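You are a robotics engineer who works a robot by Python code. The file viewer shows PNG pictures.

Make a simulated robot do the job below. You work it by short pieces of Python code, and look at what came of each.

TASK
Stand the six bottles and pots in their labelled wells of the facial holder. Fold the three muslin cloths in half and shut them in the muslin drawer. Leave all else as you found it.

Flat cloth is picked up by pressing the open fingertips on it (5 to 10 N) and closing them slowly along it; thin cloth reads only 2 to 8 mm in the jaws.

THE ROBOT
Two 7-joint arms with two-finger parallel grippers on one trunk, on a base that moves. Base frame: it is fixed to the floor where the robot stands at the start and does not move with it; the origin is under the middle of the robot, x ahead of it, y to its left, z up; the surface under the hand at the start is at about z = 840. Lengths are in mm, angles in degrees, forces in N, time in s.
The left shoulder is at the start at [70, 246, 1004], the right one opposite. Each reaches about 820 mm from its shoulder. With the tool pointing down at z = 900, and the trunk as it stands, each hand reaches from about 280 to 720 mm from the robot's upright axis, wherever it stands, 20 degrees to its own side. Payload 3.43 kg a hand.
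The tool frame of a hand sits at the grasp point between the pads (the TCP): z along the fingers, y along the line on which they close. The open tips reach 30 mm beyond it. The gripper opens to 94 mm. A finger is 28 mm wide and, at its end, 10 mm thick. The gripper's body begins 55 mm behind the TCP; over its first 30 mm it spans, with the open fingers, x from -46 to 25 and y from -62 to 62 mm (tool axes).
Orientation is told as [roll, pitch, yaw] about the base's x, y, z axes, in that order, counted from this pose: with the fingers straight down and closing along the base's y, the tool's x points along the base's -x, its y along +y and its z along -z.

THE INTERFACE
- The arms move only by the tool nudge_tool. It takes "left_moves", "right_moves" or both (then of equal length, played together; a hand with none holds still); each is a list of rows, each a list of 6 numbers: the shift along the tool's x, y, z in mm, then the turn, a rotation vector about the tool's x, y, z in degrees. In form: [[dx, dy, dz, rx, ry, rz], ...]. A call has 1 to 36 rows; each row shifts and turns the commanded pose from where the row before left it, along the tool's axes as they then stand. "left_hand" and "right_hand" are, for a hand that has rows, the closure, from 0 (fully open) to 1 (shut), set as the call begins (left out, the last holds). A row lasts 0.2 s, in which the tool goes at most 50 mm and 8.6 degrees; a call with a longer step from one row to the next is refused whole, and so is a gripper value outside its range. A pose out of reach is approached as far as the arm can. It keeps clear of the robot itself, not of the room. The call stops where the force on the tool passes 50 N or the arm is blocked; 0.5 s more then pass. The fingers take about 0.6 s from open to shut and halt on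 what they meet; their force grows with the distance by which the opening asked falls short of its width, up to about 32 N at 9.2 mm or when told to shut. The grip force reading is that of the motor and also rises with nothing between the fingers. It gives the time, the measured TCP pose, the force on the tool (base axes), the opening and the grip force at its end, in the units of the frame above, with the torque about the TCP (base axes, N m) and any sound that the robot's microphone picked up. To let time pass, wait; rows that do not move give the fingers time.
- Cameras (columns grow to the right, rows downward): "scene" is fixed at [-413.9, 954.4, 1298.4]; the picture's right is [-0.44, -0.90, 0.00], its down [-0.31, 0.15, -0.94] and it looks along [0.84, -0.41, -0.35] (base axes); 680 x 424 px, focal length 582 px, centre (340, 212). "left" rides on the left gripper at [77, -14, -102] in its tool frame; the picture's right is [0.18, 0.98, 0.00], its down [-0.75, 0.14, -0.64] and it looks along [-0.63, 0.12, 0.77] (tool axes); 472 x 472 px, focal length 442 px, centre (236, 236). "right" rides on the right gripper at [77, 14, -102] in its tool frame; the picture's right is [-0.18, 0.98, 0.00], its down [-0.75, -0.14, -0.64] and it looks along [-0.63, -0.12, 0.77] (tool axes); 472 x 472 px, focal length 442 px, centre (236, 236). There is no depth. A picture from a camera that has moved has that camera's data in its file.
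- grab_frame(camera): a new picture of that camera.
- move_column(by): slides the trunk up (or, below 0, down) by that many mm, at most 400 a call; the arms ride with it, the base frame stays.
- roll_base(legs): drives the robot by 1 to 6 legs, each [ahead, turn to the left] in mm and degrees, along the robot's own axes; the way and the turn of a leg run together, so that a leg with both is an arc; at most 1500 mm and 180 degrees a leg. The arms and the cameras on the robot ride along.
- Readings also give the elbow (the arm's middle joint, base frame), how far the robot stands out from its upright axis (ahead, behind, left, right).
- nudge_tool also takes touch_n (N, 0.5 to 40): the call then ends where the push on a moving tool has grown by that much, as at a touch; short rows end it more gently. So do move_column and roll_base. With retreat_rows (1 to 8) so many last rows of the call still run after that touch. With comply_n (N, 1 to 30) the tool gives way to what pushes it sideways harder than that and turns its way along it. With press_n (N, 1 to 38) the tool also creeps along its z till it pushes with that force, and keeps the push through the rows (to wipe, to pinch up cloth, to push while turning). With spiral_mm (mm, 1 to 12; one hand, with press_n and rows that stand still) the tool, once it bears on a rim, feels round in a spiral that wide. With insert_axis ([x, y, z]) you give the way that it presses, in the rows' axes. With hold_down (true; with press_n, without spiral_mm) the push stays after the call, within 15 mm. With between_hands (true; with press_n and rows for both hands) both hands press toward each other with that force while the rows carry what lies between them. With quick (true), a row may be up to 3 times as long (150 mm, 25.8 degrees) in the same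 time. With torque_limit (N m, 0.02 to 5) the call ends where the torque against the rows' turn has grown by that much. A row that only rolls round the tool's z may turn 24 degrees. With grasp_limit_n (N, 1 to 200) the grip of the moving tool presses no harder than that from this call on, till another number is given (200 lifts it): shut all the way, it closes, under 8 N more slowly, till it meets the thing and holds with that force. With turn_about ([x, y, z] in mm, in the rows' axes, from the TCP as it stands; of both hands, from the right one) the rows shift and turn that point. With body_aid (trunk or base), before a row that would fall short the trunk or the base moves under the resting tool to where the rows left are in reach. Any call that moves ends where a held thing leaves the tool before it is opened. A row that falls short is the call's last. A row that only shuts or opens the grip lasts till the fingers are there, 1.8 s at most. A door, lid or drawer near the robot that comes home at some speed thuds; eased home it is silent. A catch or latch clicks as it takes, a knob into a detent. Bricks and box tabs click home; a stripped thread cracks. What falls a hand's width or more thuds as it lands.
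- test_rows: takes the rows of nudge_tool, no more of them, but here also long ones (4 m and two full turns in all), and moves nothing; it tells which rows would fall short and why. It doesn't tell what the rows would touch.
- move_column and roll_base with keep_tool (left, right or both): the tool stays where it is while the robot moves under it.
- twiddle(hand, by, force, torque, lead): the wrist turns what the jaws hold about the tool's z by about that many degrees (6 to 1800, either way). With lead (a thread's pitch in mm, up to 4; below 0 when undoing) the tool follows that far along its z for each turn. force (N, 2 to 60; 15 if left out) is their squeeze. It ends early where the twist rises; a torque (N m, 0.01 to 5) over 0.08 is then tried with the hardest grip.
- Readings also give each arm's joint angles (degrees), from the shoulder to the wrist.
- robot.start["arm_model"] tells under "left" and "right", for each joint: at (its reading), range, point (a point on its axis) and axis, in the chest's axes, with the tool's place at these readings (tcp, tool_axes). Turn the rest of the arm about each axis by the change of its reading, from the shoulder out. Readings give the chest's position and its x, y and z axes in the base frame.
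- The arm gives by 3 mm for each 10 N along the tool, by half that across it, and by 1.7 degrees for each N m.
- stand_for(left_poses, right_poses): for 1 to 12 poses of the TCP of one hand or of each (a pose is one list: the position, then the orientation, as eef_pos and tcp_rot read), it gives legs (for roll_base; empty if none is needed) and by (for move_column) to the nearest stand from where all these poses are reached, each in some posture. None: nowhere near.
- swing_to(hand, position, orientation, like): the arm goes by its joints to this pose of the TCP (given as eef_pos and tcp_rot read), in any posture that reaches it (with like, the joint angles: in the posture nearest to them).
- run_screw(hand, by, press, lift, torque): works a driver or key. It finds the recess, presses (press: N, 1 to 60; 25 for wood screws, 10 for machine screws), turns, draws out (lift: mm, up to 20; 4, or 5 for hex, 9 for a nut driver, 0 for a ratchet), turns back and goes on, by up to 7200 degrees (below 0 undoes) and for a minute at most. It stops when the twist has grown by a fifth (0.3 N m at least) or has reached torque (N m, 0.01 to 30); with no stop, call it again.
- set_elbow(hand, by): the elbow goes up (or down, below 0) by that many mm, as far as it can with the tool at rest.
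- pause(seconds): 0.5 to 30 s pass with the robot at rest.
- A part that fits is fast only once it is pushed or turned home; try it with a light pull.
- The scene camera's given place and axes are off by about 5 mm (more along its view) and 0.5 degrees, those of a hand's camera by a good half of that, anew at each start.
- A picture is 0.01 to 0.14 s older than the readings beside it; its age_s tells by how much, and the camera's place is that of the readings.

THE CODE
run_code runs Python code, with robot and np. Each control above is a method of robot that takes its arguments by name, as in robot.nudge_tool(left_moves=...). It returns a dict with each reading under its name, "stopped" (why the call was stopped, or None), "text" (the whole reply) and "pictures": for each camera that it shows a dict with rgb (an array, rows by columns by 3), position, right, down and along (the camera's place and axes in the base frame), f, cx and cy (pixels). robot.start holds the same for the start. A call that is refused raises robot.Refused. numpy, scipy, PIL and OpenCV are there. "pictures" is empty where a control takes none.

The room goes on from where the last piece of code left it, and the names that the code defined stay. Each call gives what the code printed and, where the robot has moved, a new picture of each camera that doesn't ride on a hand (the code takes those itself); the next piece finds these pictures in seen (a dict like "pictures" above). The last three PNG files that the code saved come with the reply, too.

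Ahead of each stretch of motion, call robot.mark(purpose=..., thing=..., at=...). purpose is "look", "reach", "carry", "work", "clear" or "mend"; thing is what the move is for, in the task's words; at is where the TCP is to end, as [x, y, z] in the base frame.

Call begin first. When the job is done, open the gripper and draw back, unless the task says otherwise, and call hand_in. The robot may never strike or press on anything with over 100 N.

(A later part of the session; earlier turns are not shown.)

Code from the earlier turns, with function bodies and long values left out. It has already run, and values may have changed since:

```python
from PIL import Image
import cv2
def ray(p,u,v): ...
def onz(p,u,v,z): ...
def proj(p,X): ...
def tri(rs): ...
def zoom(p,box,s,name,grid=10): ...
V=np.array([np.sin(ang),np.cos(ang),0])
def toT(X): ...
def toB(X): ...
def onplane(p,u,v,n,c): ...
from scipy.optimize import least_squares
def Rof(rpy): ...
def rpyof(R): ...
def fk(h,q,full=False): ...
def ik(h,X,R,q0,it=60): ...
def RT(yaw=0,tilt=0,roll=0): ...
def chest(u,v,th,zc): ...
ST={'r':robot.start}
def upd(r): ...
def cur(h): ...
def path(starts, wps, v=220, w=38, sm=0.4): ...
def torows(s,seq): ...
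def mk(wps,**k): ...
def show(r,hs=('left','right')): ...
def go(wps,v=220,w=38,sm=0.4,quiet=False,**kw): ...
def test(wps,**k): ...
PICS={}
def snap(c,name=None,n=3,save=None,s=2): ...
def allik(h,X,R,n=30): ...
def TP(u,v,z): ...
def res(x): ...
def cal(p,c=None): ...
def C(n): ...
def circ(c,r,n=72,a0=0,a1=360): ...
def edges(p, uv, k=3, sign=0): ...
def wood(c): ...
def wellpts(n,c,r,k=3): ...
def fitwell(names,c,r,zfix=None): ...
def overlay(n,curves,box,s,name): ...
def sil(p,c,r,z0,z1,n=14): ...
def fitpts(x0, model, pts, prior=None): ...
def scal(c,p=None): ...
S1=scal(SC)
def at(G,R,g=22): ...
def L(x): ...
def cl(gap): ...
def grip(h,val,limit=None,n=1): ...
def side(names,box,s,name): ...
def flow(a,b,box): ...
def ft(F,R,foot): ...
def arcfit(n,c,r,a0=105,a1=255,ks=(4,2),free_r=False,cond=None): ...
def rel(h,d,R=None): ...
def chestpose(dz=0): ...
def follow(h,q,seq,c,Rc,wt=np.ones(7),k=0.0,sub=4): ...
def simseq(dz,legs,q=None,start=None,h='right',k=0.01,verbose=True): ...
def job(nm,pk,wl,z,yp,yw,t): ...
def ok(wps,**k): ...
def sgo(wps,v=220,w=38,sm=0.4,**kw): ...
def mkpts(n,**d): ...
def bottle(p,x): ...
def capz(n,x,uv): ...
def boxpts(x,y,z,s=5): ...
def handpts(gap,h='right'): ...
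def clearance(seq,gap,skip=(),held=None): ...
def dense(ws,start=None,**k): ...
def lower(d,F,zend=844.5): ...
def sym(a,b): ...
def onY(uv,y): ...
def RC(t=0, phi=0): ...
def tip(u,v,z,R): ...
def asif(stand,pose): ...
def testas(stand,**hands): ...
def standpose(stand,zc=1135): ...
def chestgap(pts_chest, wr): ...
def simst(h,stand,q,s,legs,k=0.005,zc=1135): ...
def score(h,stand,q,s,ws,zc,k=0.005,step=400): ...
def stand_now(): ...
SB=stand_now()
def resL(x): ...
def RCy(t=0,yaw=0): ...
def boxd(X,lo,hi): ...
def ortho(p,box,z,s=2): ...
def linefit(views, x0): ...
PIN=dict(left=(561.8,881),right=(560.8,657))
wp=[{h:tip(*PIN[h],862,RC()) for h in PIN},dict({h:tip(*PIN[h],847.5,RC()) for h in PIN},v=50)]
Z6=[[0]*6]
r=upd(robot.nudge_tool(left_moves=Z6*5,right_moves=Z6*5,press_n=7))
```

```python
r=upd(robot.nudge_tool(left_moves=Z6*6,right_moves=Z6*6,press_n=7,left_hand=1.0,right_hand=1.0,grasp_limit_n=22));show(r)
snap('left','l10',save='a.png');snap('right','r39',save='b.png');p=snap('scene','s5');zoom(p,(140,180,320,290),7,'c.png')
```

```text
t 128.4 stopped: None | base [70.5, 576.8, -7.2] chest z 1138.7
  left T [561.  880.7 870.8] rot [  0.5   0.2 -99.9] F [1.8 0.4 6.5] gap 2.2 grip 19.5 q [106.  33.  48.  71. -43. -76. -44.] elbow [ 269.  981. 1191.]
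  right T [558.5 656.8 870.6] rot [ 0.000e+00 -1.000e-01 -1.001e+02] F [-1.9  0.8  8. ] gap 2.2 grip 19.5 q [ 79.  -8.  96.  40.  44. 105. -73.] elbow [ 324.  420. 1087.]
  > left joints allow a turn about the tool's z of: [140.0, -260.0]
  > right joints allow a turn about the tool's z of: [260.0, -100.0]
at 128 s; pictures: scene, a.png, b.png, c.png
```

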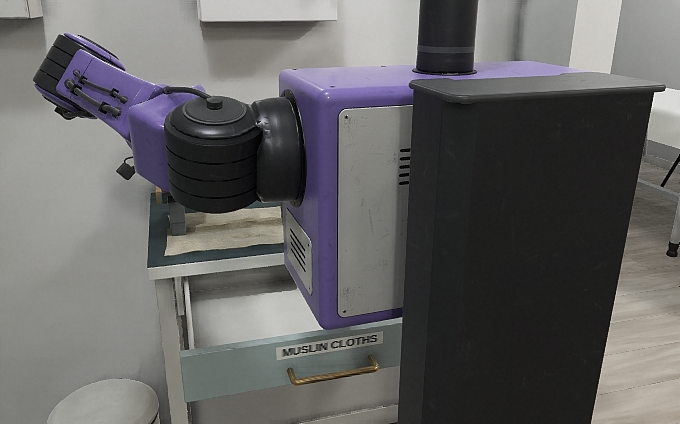

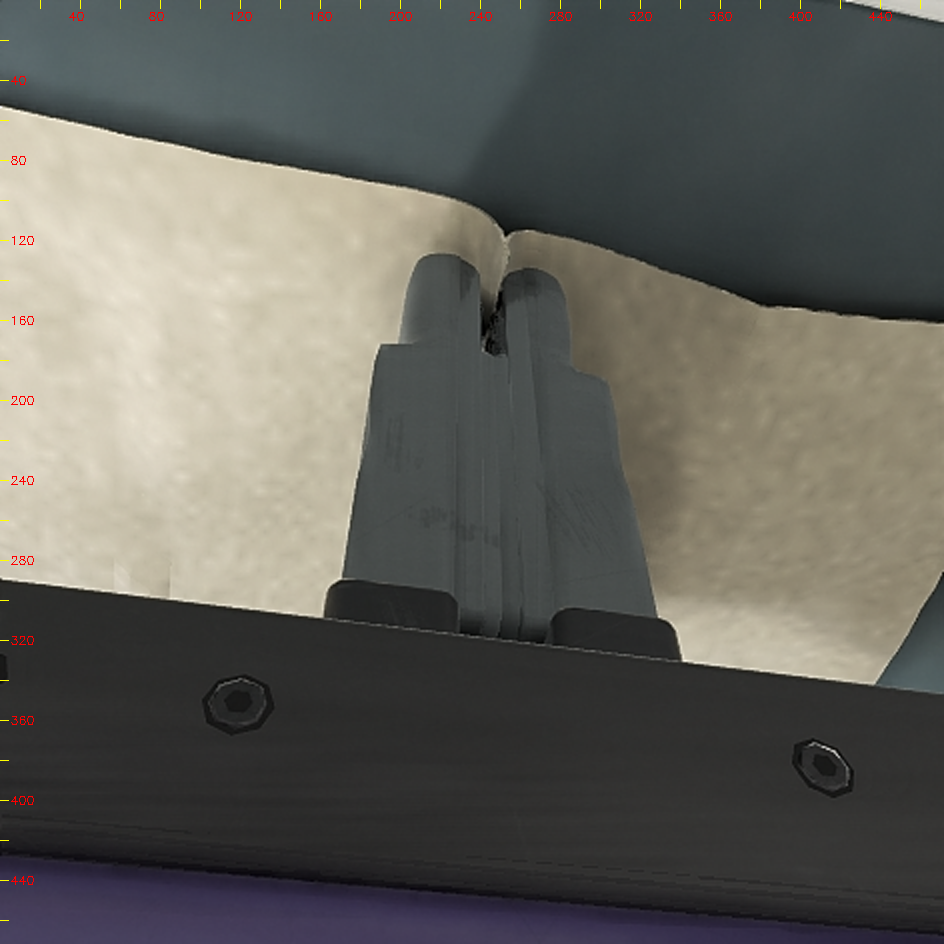

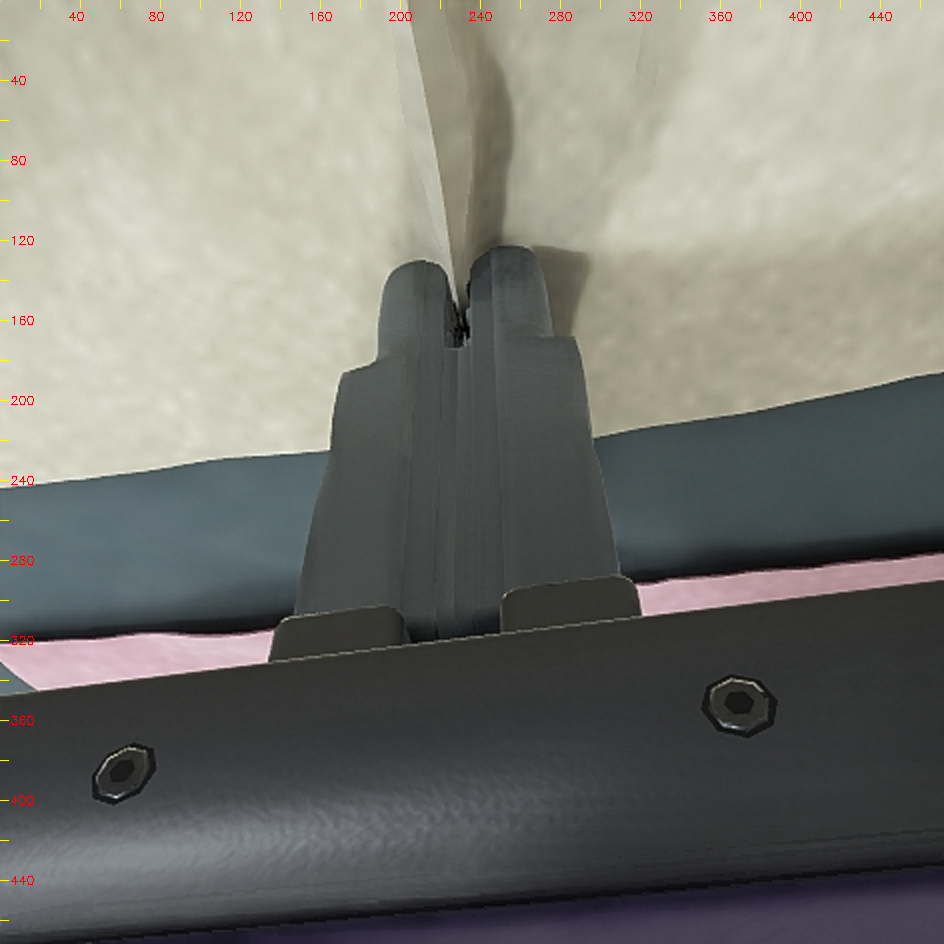

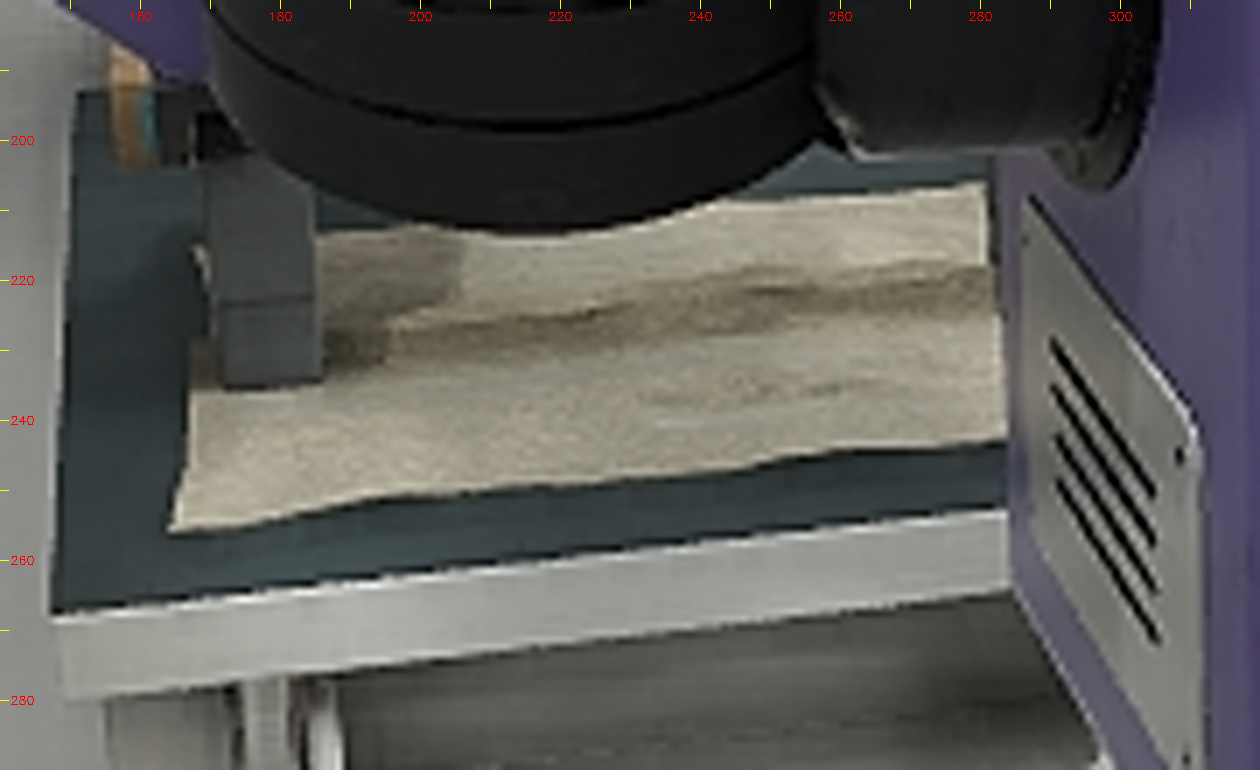

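```python
def tipT(h):
    p_,R_=cur(h);return toT(p_+30*R_[:,2])
def both(u,vc,z,t,sep,skew=0,**k):
    return dict(left=tip(u+skew,vc+sep/2,z,RC(t)),right=tip(u-skew,vc-sep/2,z,RC(t)),**k)
tl,tr=tipT('left'),tipT('right');sep=np.linalg.norm(tl-tr)-1.5;uc,vc=(tl+tr)[:2]/2;print(tl,tr,sep)
VD=668
carry=[both(uc-2,vc,900,0,sep,1,v=90),both(uc-12,vc-4,968,0,sep,v=120),both(400,VD+8,968,0,sep,v=150),both(388,VD,940,0,sep,-1,v=110),both(388,VD,872,0,sep,-1,v=110)]
lay=[both(366,VD,851,2,sep,-1,v=70),both(272,VD,758,13,sep,-1,v=90),both(260,VD,750,15,sep,-1,v=50)]
out=[both(234,VD,751,15,sep,-1,v=60),both(236,VD,790,15,sep,v=100),both(300,VD,880,8,sep)]
kw={h+'_moves':torows(cur(h),[w_[h] for w_ in carry+lay+out]) for h in('left','right')}
print(robot.test_rows(**kw)['text'])
for h in('left','right'):
    print(h);simst(h,SB,ST['r'][h+'_joint angles'],cur(h),[('carry',[w_[h] for w_ in carry]),('lay',[w_[h] for w_ in lay]),('out',[w_[h] for w_ in out])],zc=1138.7)
def drawerclear(wps,gap,starts=None):
    st={h:cur(h) for h in('left','right')} if starts is None else starts;o=path(st,wps);res={}
    for h in o:
        Hp=handpts(gap,h)
        for nm,lo,hi in[('front',(171,446,729),(190,891,809)),('table',(417,-20,816),(856,942,840.5)),('lw',(171,870,729),(500,880,806)),('rw',(171,460,729),(500,470,806)),('floor',(171,460,729),(500,880,741.5))]:
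            res[h[0]+'_'+nm]=round(min(boxd(toT(p_+Hp@R_.T),lo,hi) for p_,R_ in o[h]))
    return {k:v for k,v in res.items() if v<40}
print(drawerclear(lay,3,{h:carry[-1][h] for h in PIN}),drawerclear(out,20,{h:lay[-1][h] for h in PIN}))
```

```text
[561.23558067 880.81269944 840.80132507] [558.46387475 656.75167553 840.60004569] 222.57825709291546
left hand would fall short: row 9, 10, 11 (row 9: joint 4 at its end (1 is at the shoulder); short by 22.0 mm and 0.0 degrees; another posture of the arm reaches the last pose; with body_aid the robot looks for a place from which the rows are in reach)
left
  carry   [126  41  42 119 -56 -69 -11] margin j4 24 elbow zmin 1198 [ 215. 1016. 1257.] err 0.0 dq 10 body 201
  lay     [ 108   45   29  144 -125  -67   40] margin j4 0 elbow zmin 1179 [ 229. 1034. 1179.] err 0.0 dq 15 body 44
  out     [137  51  36 144 -75 -68   8] margin j4 0 elbow zmin 1178 [ 166. 1052. 1264.] err 65.0 dq 14 body 43
right
  carry   [ 78  31  94 111  43 112 -44] margin j2 16 elbow zmin 1087 [ 316.  229. 1087.] err 0.0 dq 14 body 154
  lay     [ 67  28  72 130   7 107 -12] margin j4 14 elbow zmin 1023 [ 299.  241. 1023.] err 0.0 dq 8 body 22
  out     [ 79  32  90 132  34 115 -26] margin j4 8 elbow zmin 1023 [ 314.  224. 1091.] err 0.0 dq 8 body 2
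{'l_front': 7, 'l_table': 35, 'l_floor': 5, 'r_front': 7, 'r_table': 33, 'r_floor': 5} {'l_front': 2, 'l_floor': 3, 'r_front': 3, 'r_floor': 3}
at 128 s; pictures: scene
```

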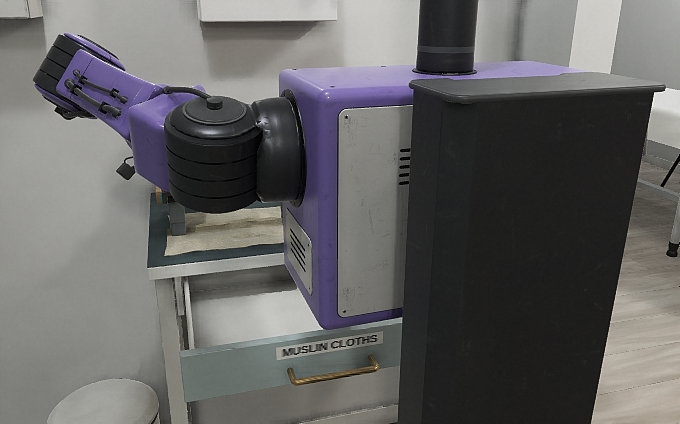

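```python
def lifted(h,dz): p_,R_=cur(h);return (p_+[0,0,dz],R_)
VD=660
def mkpaths(uc,vc,VD,zf=741.5,ut=264,t=11):
    carry=[both(uc-25,vc+(VD-vc)*0.1,969,0,sep,1,v=120),both(402,VD+(vc-VD)*0.06,969,0,sep,v=150),both(390,VD,940,0,sep,-1,v=110),both(390,VD,zf+130,0,sep,-1,v=110)]
    lay=[both(ut+104,VD,zf+109.5,2,sep,-1,v=70),both(ut+12,VD,zf+16,t-1,sep,-1,v=90),both(ut,VD,zf+8,t,sep,-1,v=50)]
    out=[both(ut-24,VD,zf+10,t,sep,-1,v=60),both(ut-20,VD,zf+50,t,sep,v=100),both(330,VD,880,6,sep)]
    return carry,lay,out
carry,lay,out=mkpaths(uc,vc,VD)
for h in('left','right'):
    print(h);simst(h,SB,ST['r'][h+'_joint angles'],lifted(h,115),[('carry',[w_[h] for w_ in carry]),('lay',[w_[h] for w_ in lay]),('out',[w_[h] for w_ in out])],zc=1253.7)
kw={h+'_moves':torows(cur(h),[(w_[h][0]-[0,0,115],w_[h][1]) for w_ in carry+lay+out]) for h in('left','right')}
print(robot.test_rows(**kw)['text'])
print(drawerclear(lay,3,{h:carry[-1][h] for h in PIN}),drawerclear(out,20,{h:lay[-1][h] for h in PIN}),ST['r']['trunk travel left (down, up)'])
```

```text
left
  carry   [111  32  38 111 -72 -54  -9] margin j4 29 elbow zmin 1314 [ 264.  982. 1322.] err 0.0 dq 10 body 209
  lay     [  87   34   32  123 -134  -58   41] margin j4 21 elbow zmin 1215 [ 264.  992. 1215.] err 0.0 dq 14 body 96
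  out     [115  38  34 129 -94 -54  12] margin j4 11 elbow zmin 1214 [ 245. 1005. 1332.] err 0.0 dq 12 body 64
right
  carry   [ 66  30  90 104  36 100 -42] margin j2 19 elbow zmin 1144 [ 298.  231. 1144.] err 0.0 dq 15 body 159
  lay     [ 50  29  72 113   3  91 -15] margin j4 31 elbow zmin 1076 [ 256.  234. 1076.] err 0.0 dq 7 body 77
  out     [ 66  33  84 120  26 102 -29] margin j4 22 elbow zmin 1076 [ 293.  217. 1147.] err 0.0 dq 7 body 47
every row is in reach
{'l_front': 12, 'l_table': 33, 'l_floor': 6, 'r_front': 12, 'r_table': 32, 'r_rw': 36, 'r_floor': 6} {'l_front': 10, 'l_floor': 4, 'r_front': 11, 'r_rw': 36, 'r_floor': 4} [-719.0, 121.0]
at 128 s; pictures: scene
```

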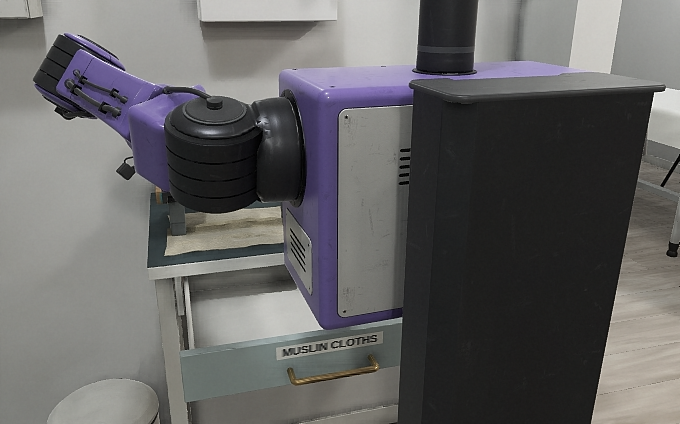

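```python
robot.mark(purpose='work',thing='cream muslin cloth',at=L(cur('left')[0]+[0,0,115]))
r=upd(robot.move_column(by=115));show(r)
snap('left','l11',save='a.png');snap('right','r40',save='b.png');p=snap('scene','s6');zoom(p,(140,140,340,280),7,'c.png')
```

```text
t 130.3 stopped: None | base [70.5, 576.8, -7.2] chest z 1254.2
  left T [561.3 881.4 980.8] rot [   0.2    0.1 -100. ] F [-0.1  0.2  0.3] gap 2.2 grip 19.5 q [106.  33.  48.  71. -43. -76. -45.] elbow [ 269.  980. 1304.]
  right T [559.5 657.4 981.4] rot [ 0.000e+00 -1.000e-01 -1.001e+02] F [ 0.1  0.3 -0.4] gap 2.2 grip 20.0 q [ 78.  -8.  96.  39.  44. 104. -73.] elbow [ 324.  420. 1201.]
at 132 s; pictures: scene, a.png, b.png, c.png
```

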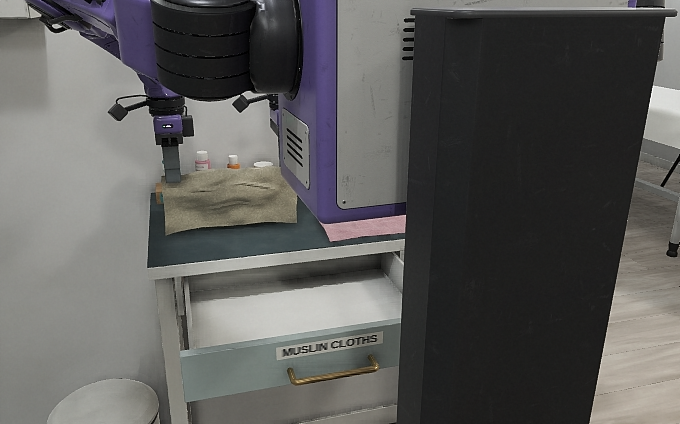

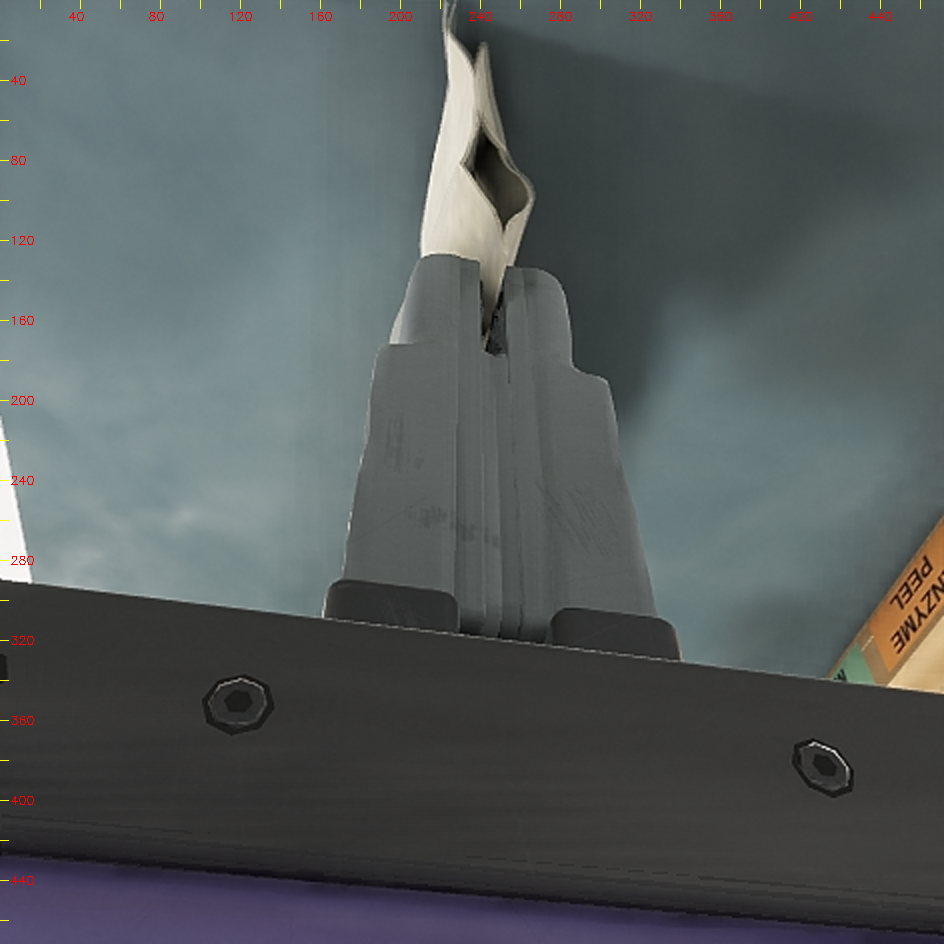

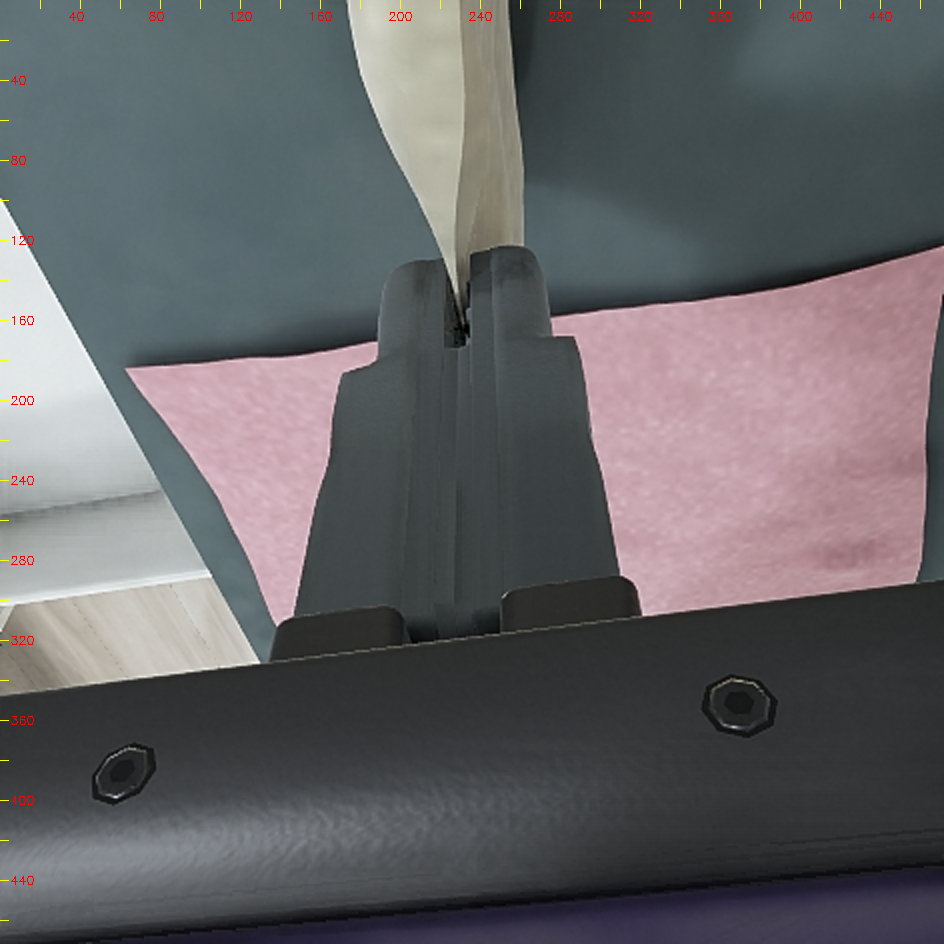

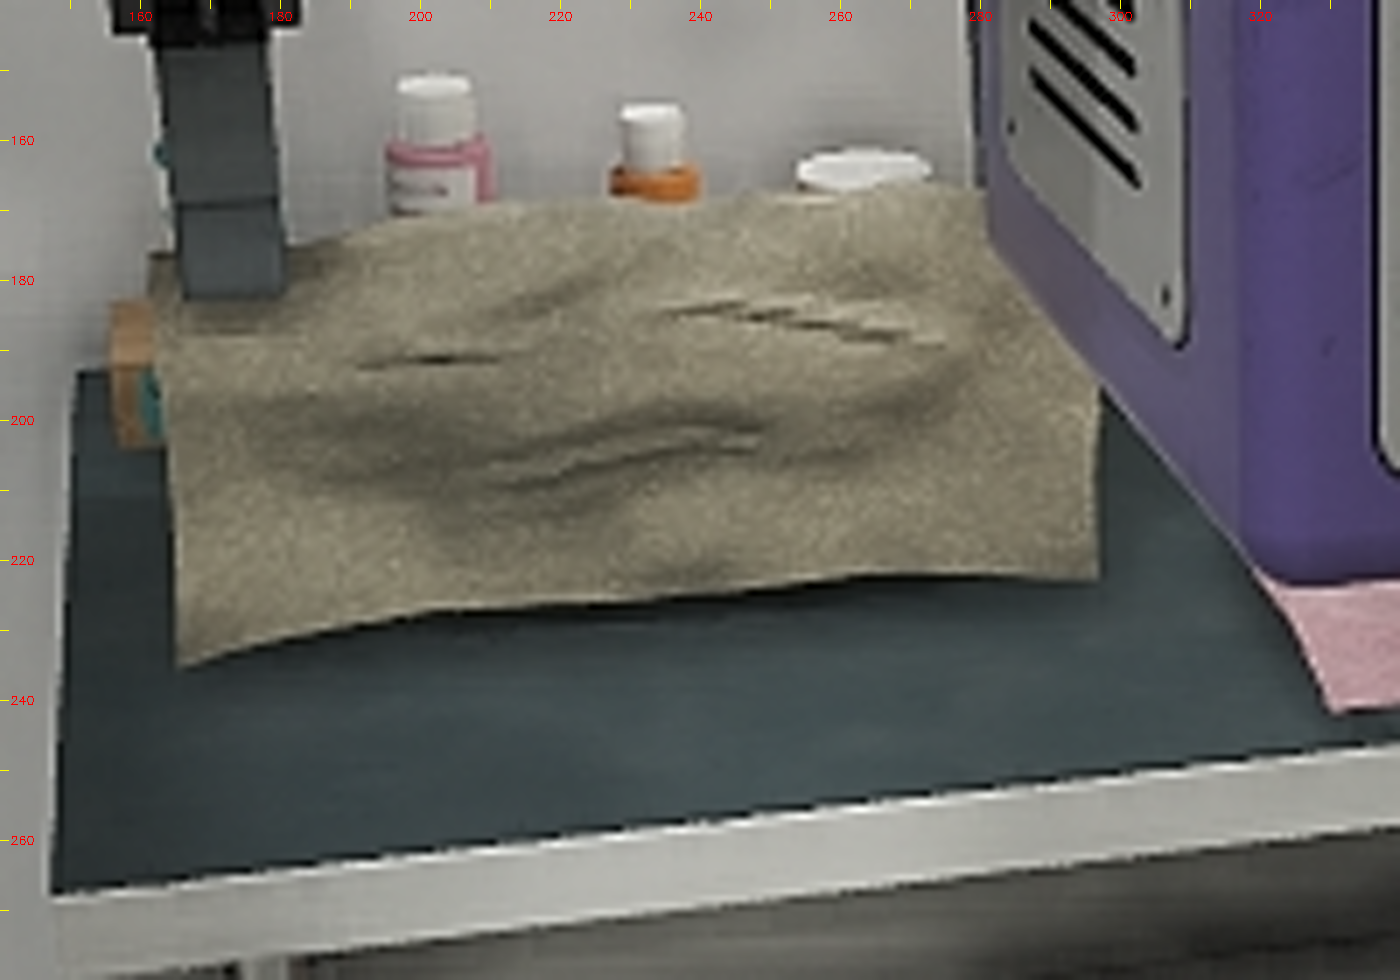

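```python
tl,tr=tipT('left'),tipT('right');print(tl,tr)
carry,lay,out=mkpaths(uc,vc,VD)
robot.mark(purpose='carry',thing='cream muslin cloth',at=L(lay[-1]['left'][0]))
print(len(mk(carry+lay)['left_moves']))
r=sgo(carry+lay);print(tipT('left'),tipT('right'))
snap('left','l12',save='a.png');snap('right','r41',save='b.png');p=snap('scene','s7');zoom(p,(170,230,410,380),6,'c.png')
```

```text
[561.36746179 881.42043964 950.80022846] [559.47677888 657.33821216 951.40004569]
25
t 137.3 stopped: None | base [70.5, 576.8, -7.2] chest z 1254.2
  left T [257.  771.8 779.9] rot [  10.7    0.  -100.3] F [ 0.2 -0.2  0.5] gap 2.2 grip 19.4 q [  88.   34.   31.  123. -134.  -57.   42.] elbow [ 267.  989. 1219.]
  right T [259.7 549.2 779.9] rot [ 1.090e+01  1.000e-01 -1.002e+02] F [0.6 0.2 0.2] gap 2.2 grip 19.8 q [ 47.  30.  76. 113.   2.  93. -18.] elbow [ 246.  230. 1068.]
  > left joints allow a turn about the tool's z of: [280.0, -160.0]
  > right joints allow a turn about the tool's z of: [260.0, -230.0]
[262.53000608 771.73724734 750.4216161 ] [265.36913815 549.2350198  750.44128349]
at 137 s; pictures: scene, a.png, b.png, c.png
```

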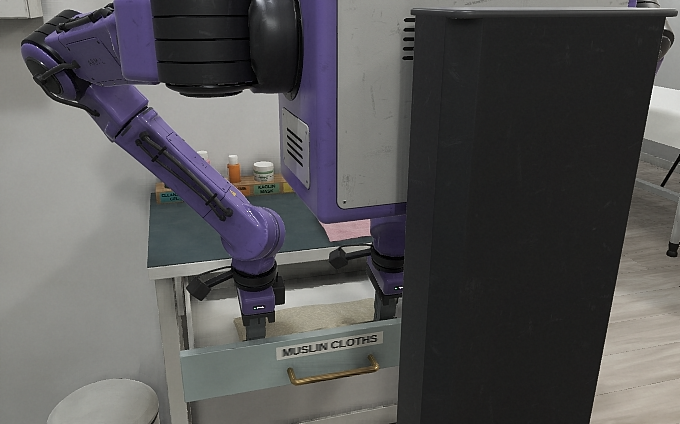

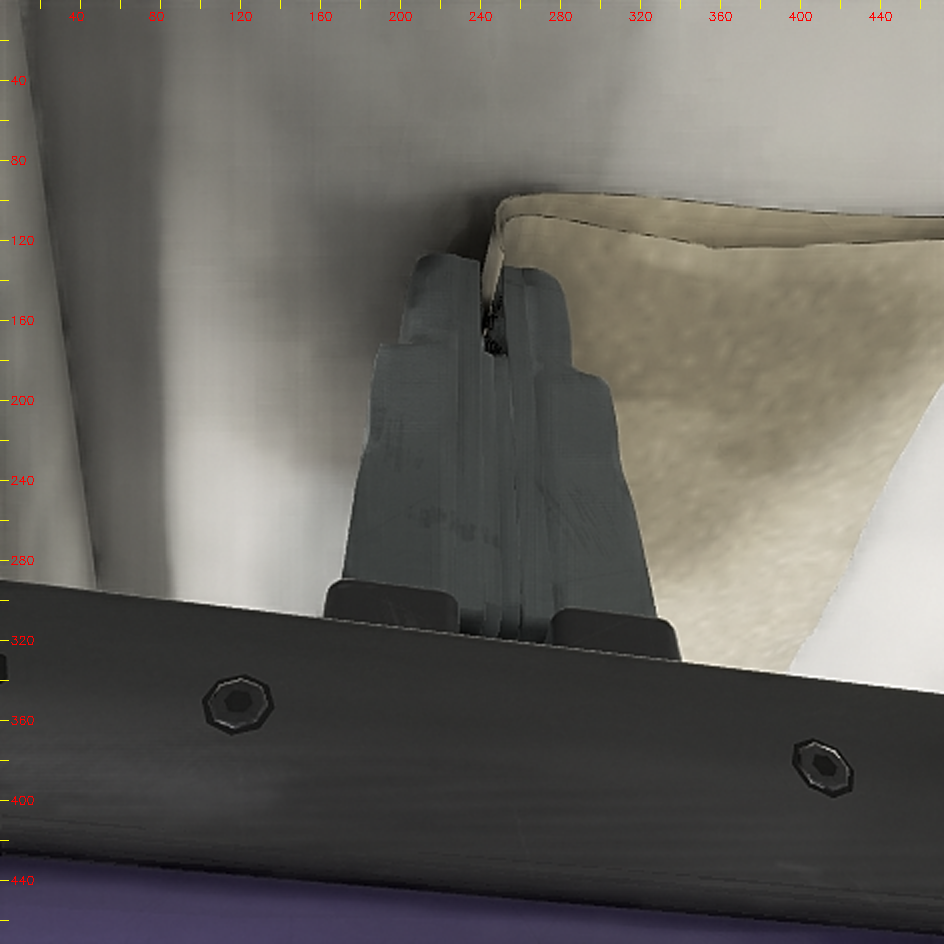

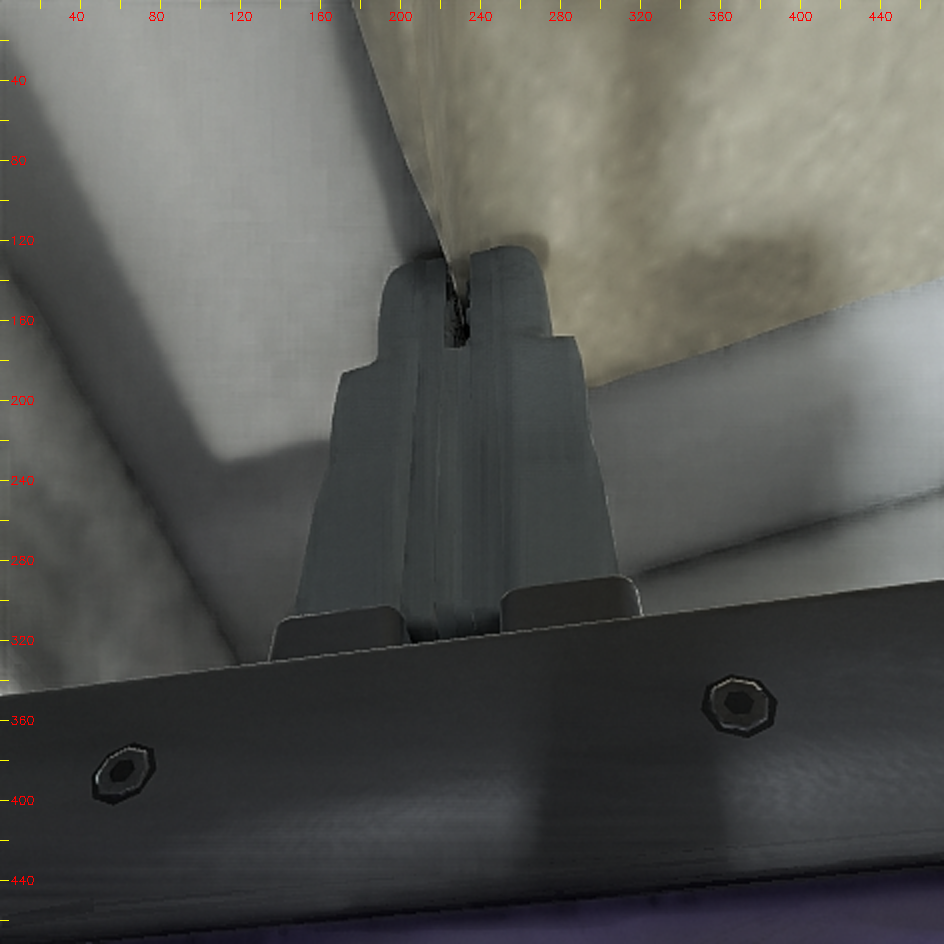

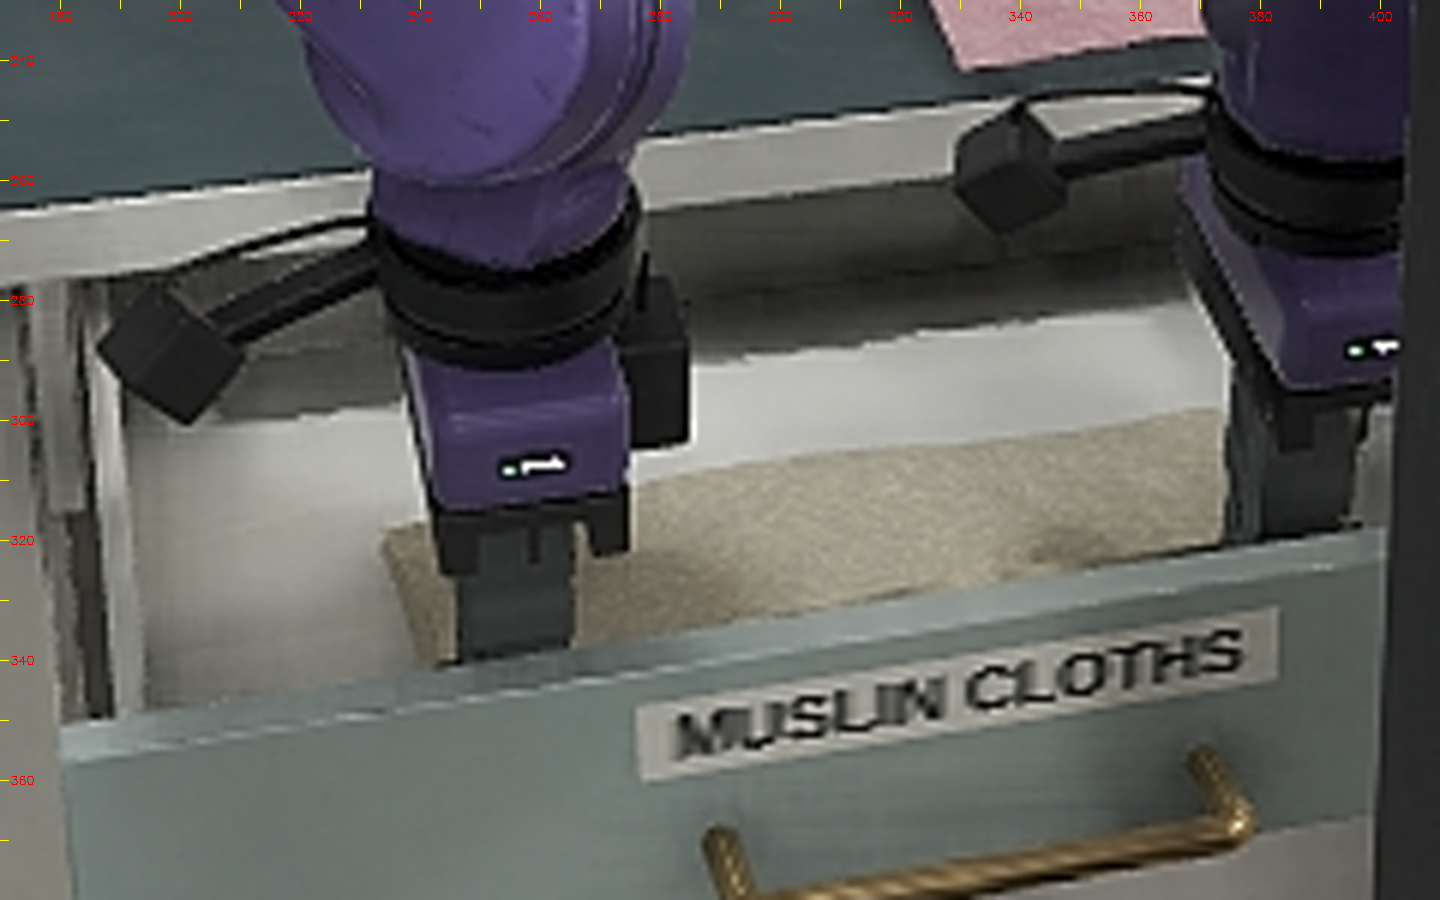

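```python
robot.mark(purpose='clear',thing='cream muslin cloth',at=L(TP(330,771,900)))
r=upd(robot.nudge_tool(left_moves=Z6*2,right_moves=Z6*2,left_hand=cl(22),right_hand=cl(22)));show(r)
snap('left','l13');snap('right','r42');side(['l13','r42'],(100,0,472,330),2,'a.png')
```

```text
t 138.2 stopped: None | base [70.5, 576.8, -7.2] chest z 1254.2
  left T [256.8 772.  779.7] rot [  10.7    0.  -100.3] F [ 0.3 -0.1  0.3] gap 22.1 grip 0.0 q [  88.   34.   31.  123. -134.  -57.   42.] elbow [ 267.  989. 1219.]
  right T [259.6 548.9 779.8] rot [ 1.080e+01  1.000e-01 -1.002e+02] F [ 0.3 -0.   0.4] gap 22.1 grip 0.1 q [ 47.  30.  76. 113.   2.  93. -18.] elbow [ 246.  230. 1068.]
  > left joints allow a turn about the tool's z of: [280.0, -160.0]
  > right joints allow a turn about the tool's z of: [260.0, -230.0]
at 138 s; pictures: scene, a.png
```

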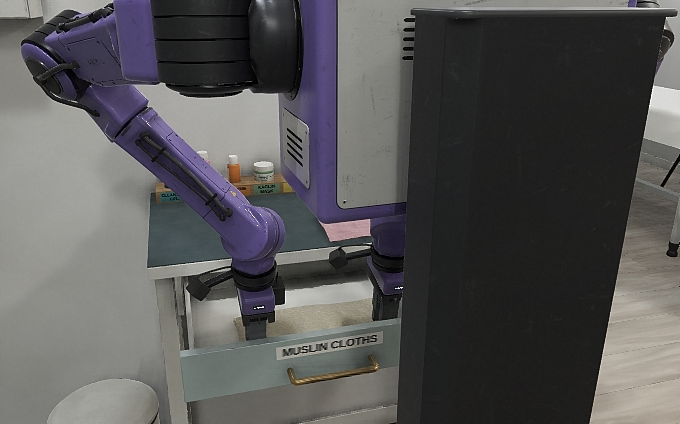

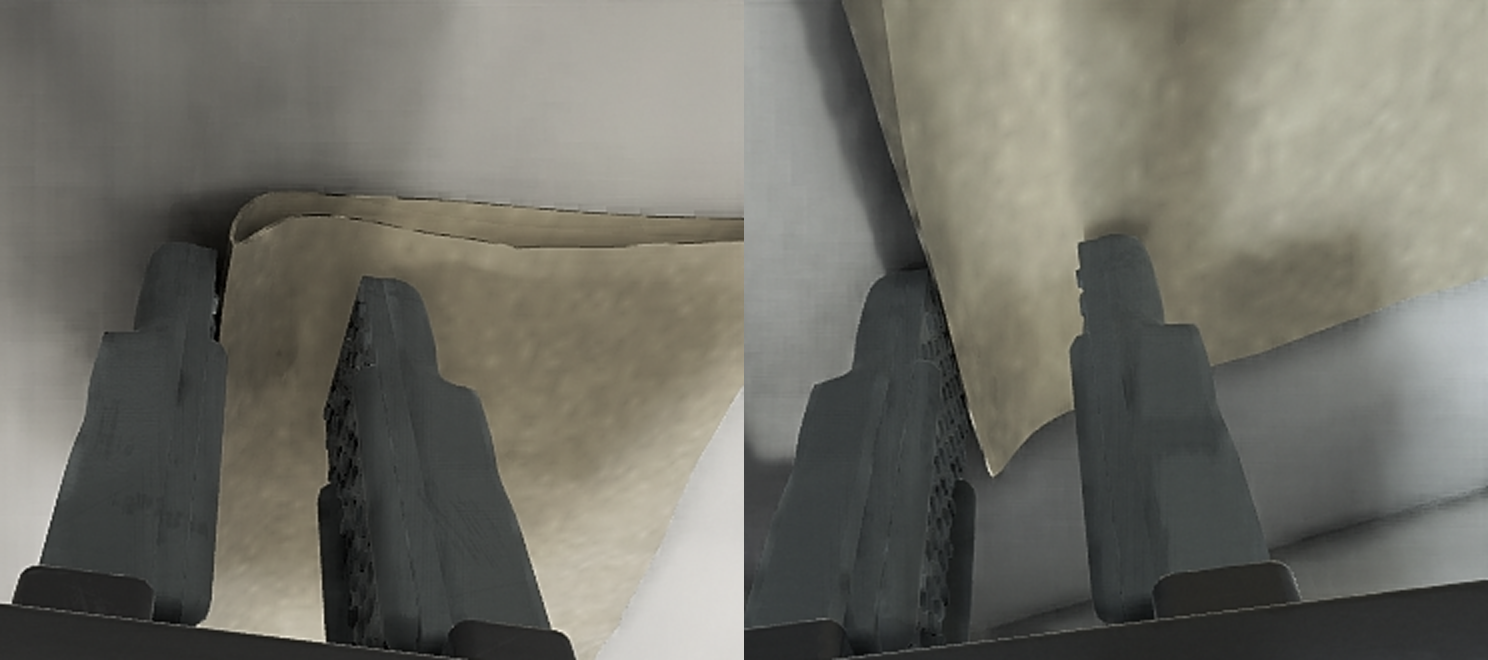

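```python
def mkout(ut,VD,zf,t=11):
    return [both(ut-14,VD,zf+13,t,sep,-1,v=60),both(ut-10,VD,zf+55,t,sep,v=110),both(335,VD,905,0,sep,v=190)]
out=mkout(264,VD,741.5);print(drawerclear(out,22))
r=sgo(out)
snap('left','l14',save='a.png');snap('right','r43');p=snap('scene','s8');zoom(p,(170,230,410,380),6,'c.png')
Image.fromarray(np.hstack([ortho(C('l14'),(200,420,480,830),744),ortho(C('r43'),(200,420,440,620),744)])).save('b.png')
```

```text
{'l_front': 14, 'l_floor': 5, 'r_front': 14, 'r_rw': 37, 'r_floor': 5}
t 140.6 stopped: None | base [70.4, 576.8, -7.2] chest z 1254.1
  left T [334.5 771.2 936.4] rot [   0.2    0.  -100.1] F [ 0.3  0.5 -0.4] gap 22.1 grip 0.0 q [120.  37.  34. 126. -76. -55.  -1.] elbow [ 239. 1000. 1353.]
  right T [334.3 548.8 935.7] rot [   0.     0.  -100.2] F [-0.   0.7  0.1] gap 22.1 grip 0.0 q [ 64.  33.  92. 118.  30. 109. -38.] elbow [ 290.  216. 1142.]
  > left joints allow a turn about the tool's z of: [170.0, -270.0]
  > right joints allow a turn about the tool's z of: [270.0, -160.0]
at 141 s; pictures: scene, a.png, c.png, b.png
```

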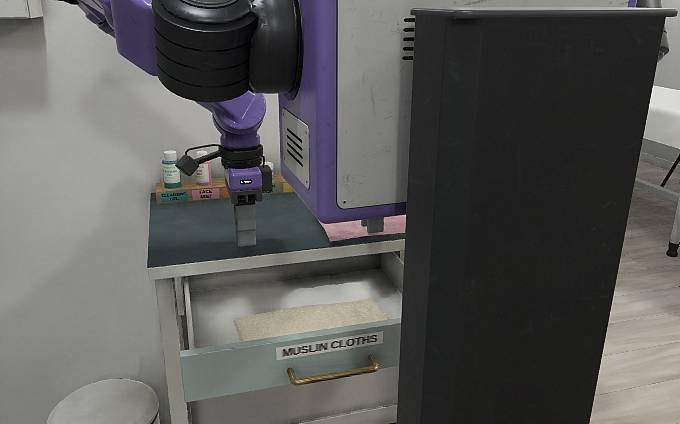

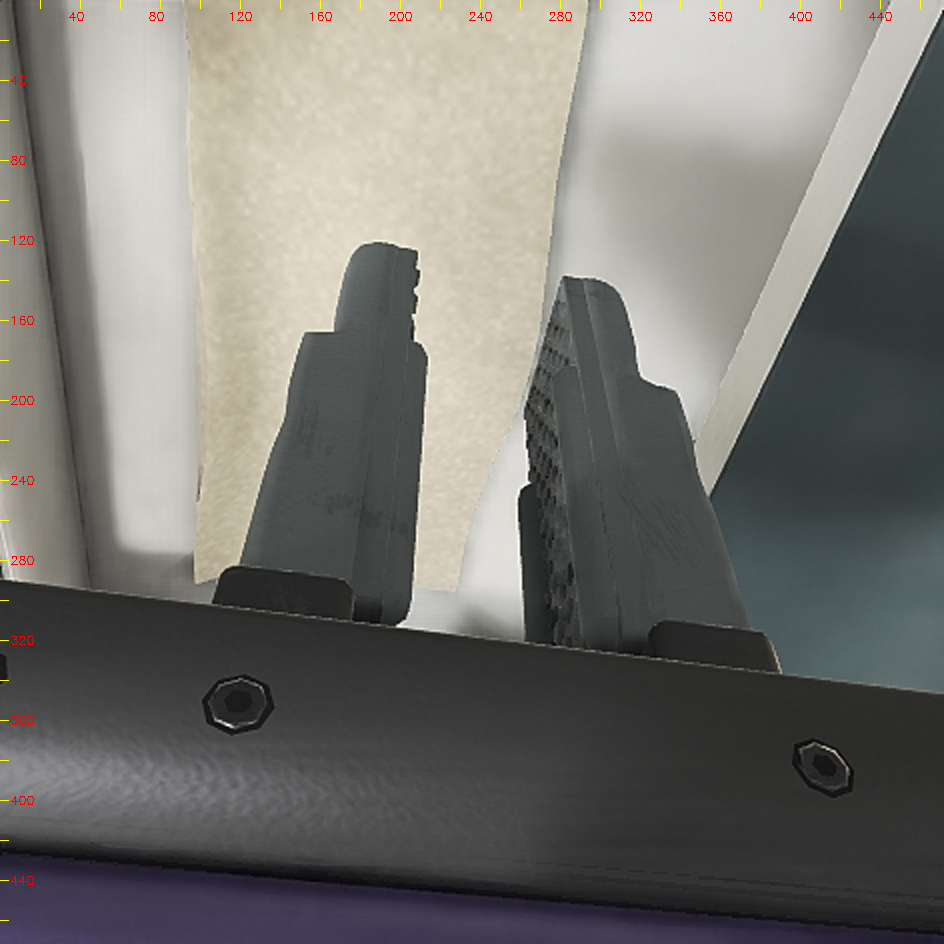

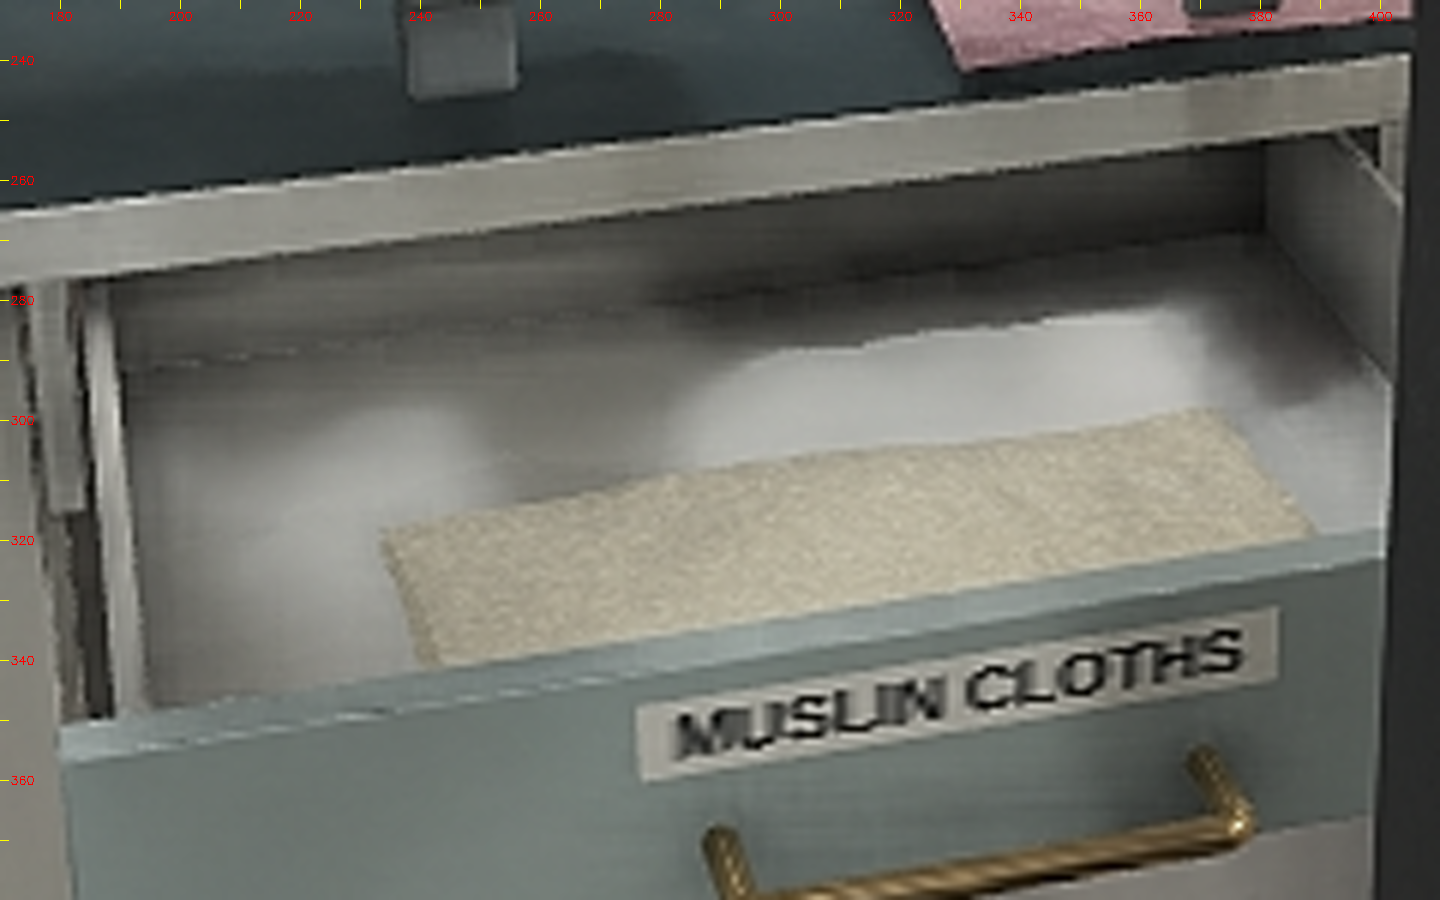

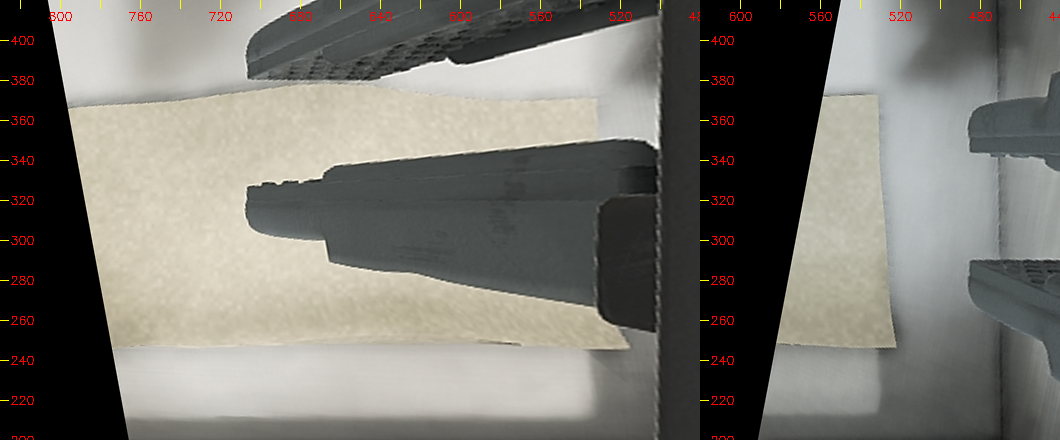

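```python
print([toT(onz(C(n),*uv,842.5)).round(1) for n,uv in[('r15',(261,3)),('r36',(290,295)),('r36',(343,294))]])
PIN=dict(left=(562.5,572),right=(562,350))
robot.mark(purpose='reach',thing='pink muslin cloth',at=L(TP(*PIN['left'],871)))
wp=[{h:tip(*PIN[h],962.5,RC()) for h in PIN}]
for h in PIN: simst(h,SB,ST['r'][h+'_joint angles'],cur(h),[('go',[wp[0][h]])],zc=1254)
r=sgo(wp,v=200,left_hand=cl(60),right_hand=cl(60))
snap('left','l15');snap('right','r44',save='b.png')
Image.fromarray(np.hstack([ortho(C('l15'),(410,720,300,620),842.5),ortho(C('r44'),(410,720,100,400),842.5)])).save('a.png')
```

```text
[array([688.2, 324. , 842.5]), array([492.5, 326.9, 842.5]), array([547. , 318.4, 842.5])]
  go      [ 96  -8  58  45 -36 -86 -21] margin j2 15 elbow zmin 1270 [ 312.  777. 1270.] err 0.0 dq 14 body 155
  go      [ 79  45  95  80  50 104 -84] margin j4 27 elbow zmin 1146 [ 282.  167. 1212.] err 0.0 dq 8 body 149
t 143.0 stopped: None | base [70.5, 576.8, -7.2] chest z 1253.9
  left T [562.6 571.6 991.1] rot [   0.     0.  -100.1] F [0.4 0.2 0.6] gap 60.0 grip 0.0 q [ 97.  -9.  56.  45. -34. -85. -22.] elbow [ 311.  775. 1272.]
  right T [562.4 350.4 992.6] rot [ 0.000e+00  1.000e-01 -1.002e+02] F [-0.1  0.7 -0.1] gap 60.0 grip 0.1 q [ 77.  44.  97.  80.  48. 105. -85.] elbow [ 282.  168. 1207.]
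  > left joints allow a turn about the tool's z of: [160.0, -210.0]
  > right joints allow a turn about the tool's z of: [290.0, -90.0]
at 143 s; pictures: scene, b.png, a.png
```

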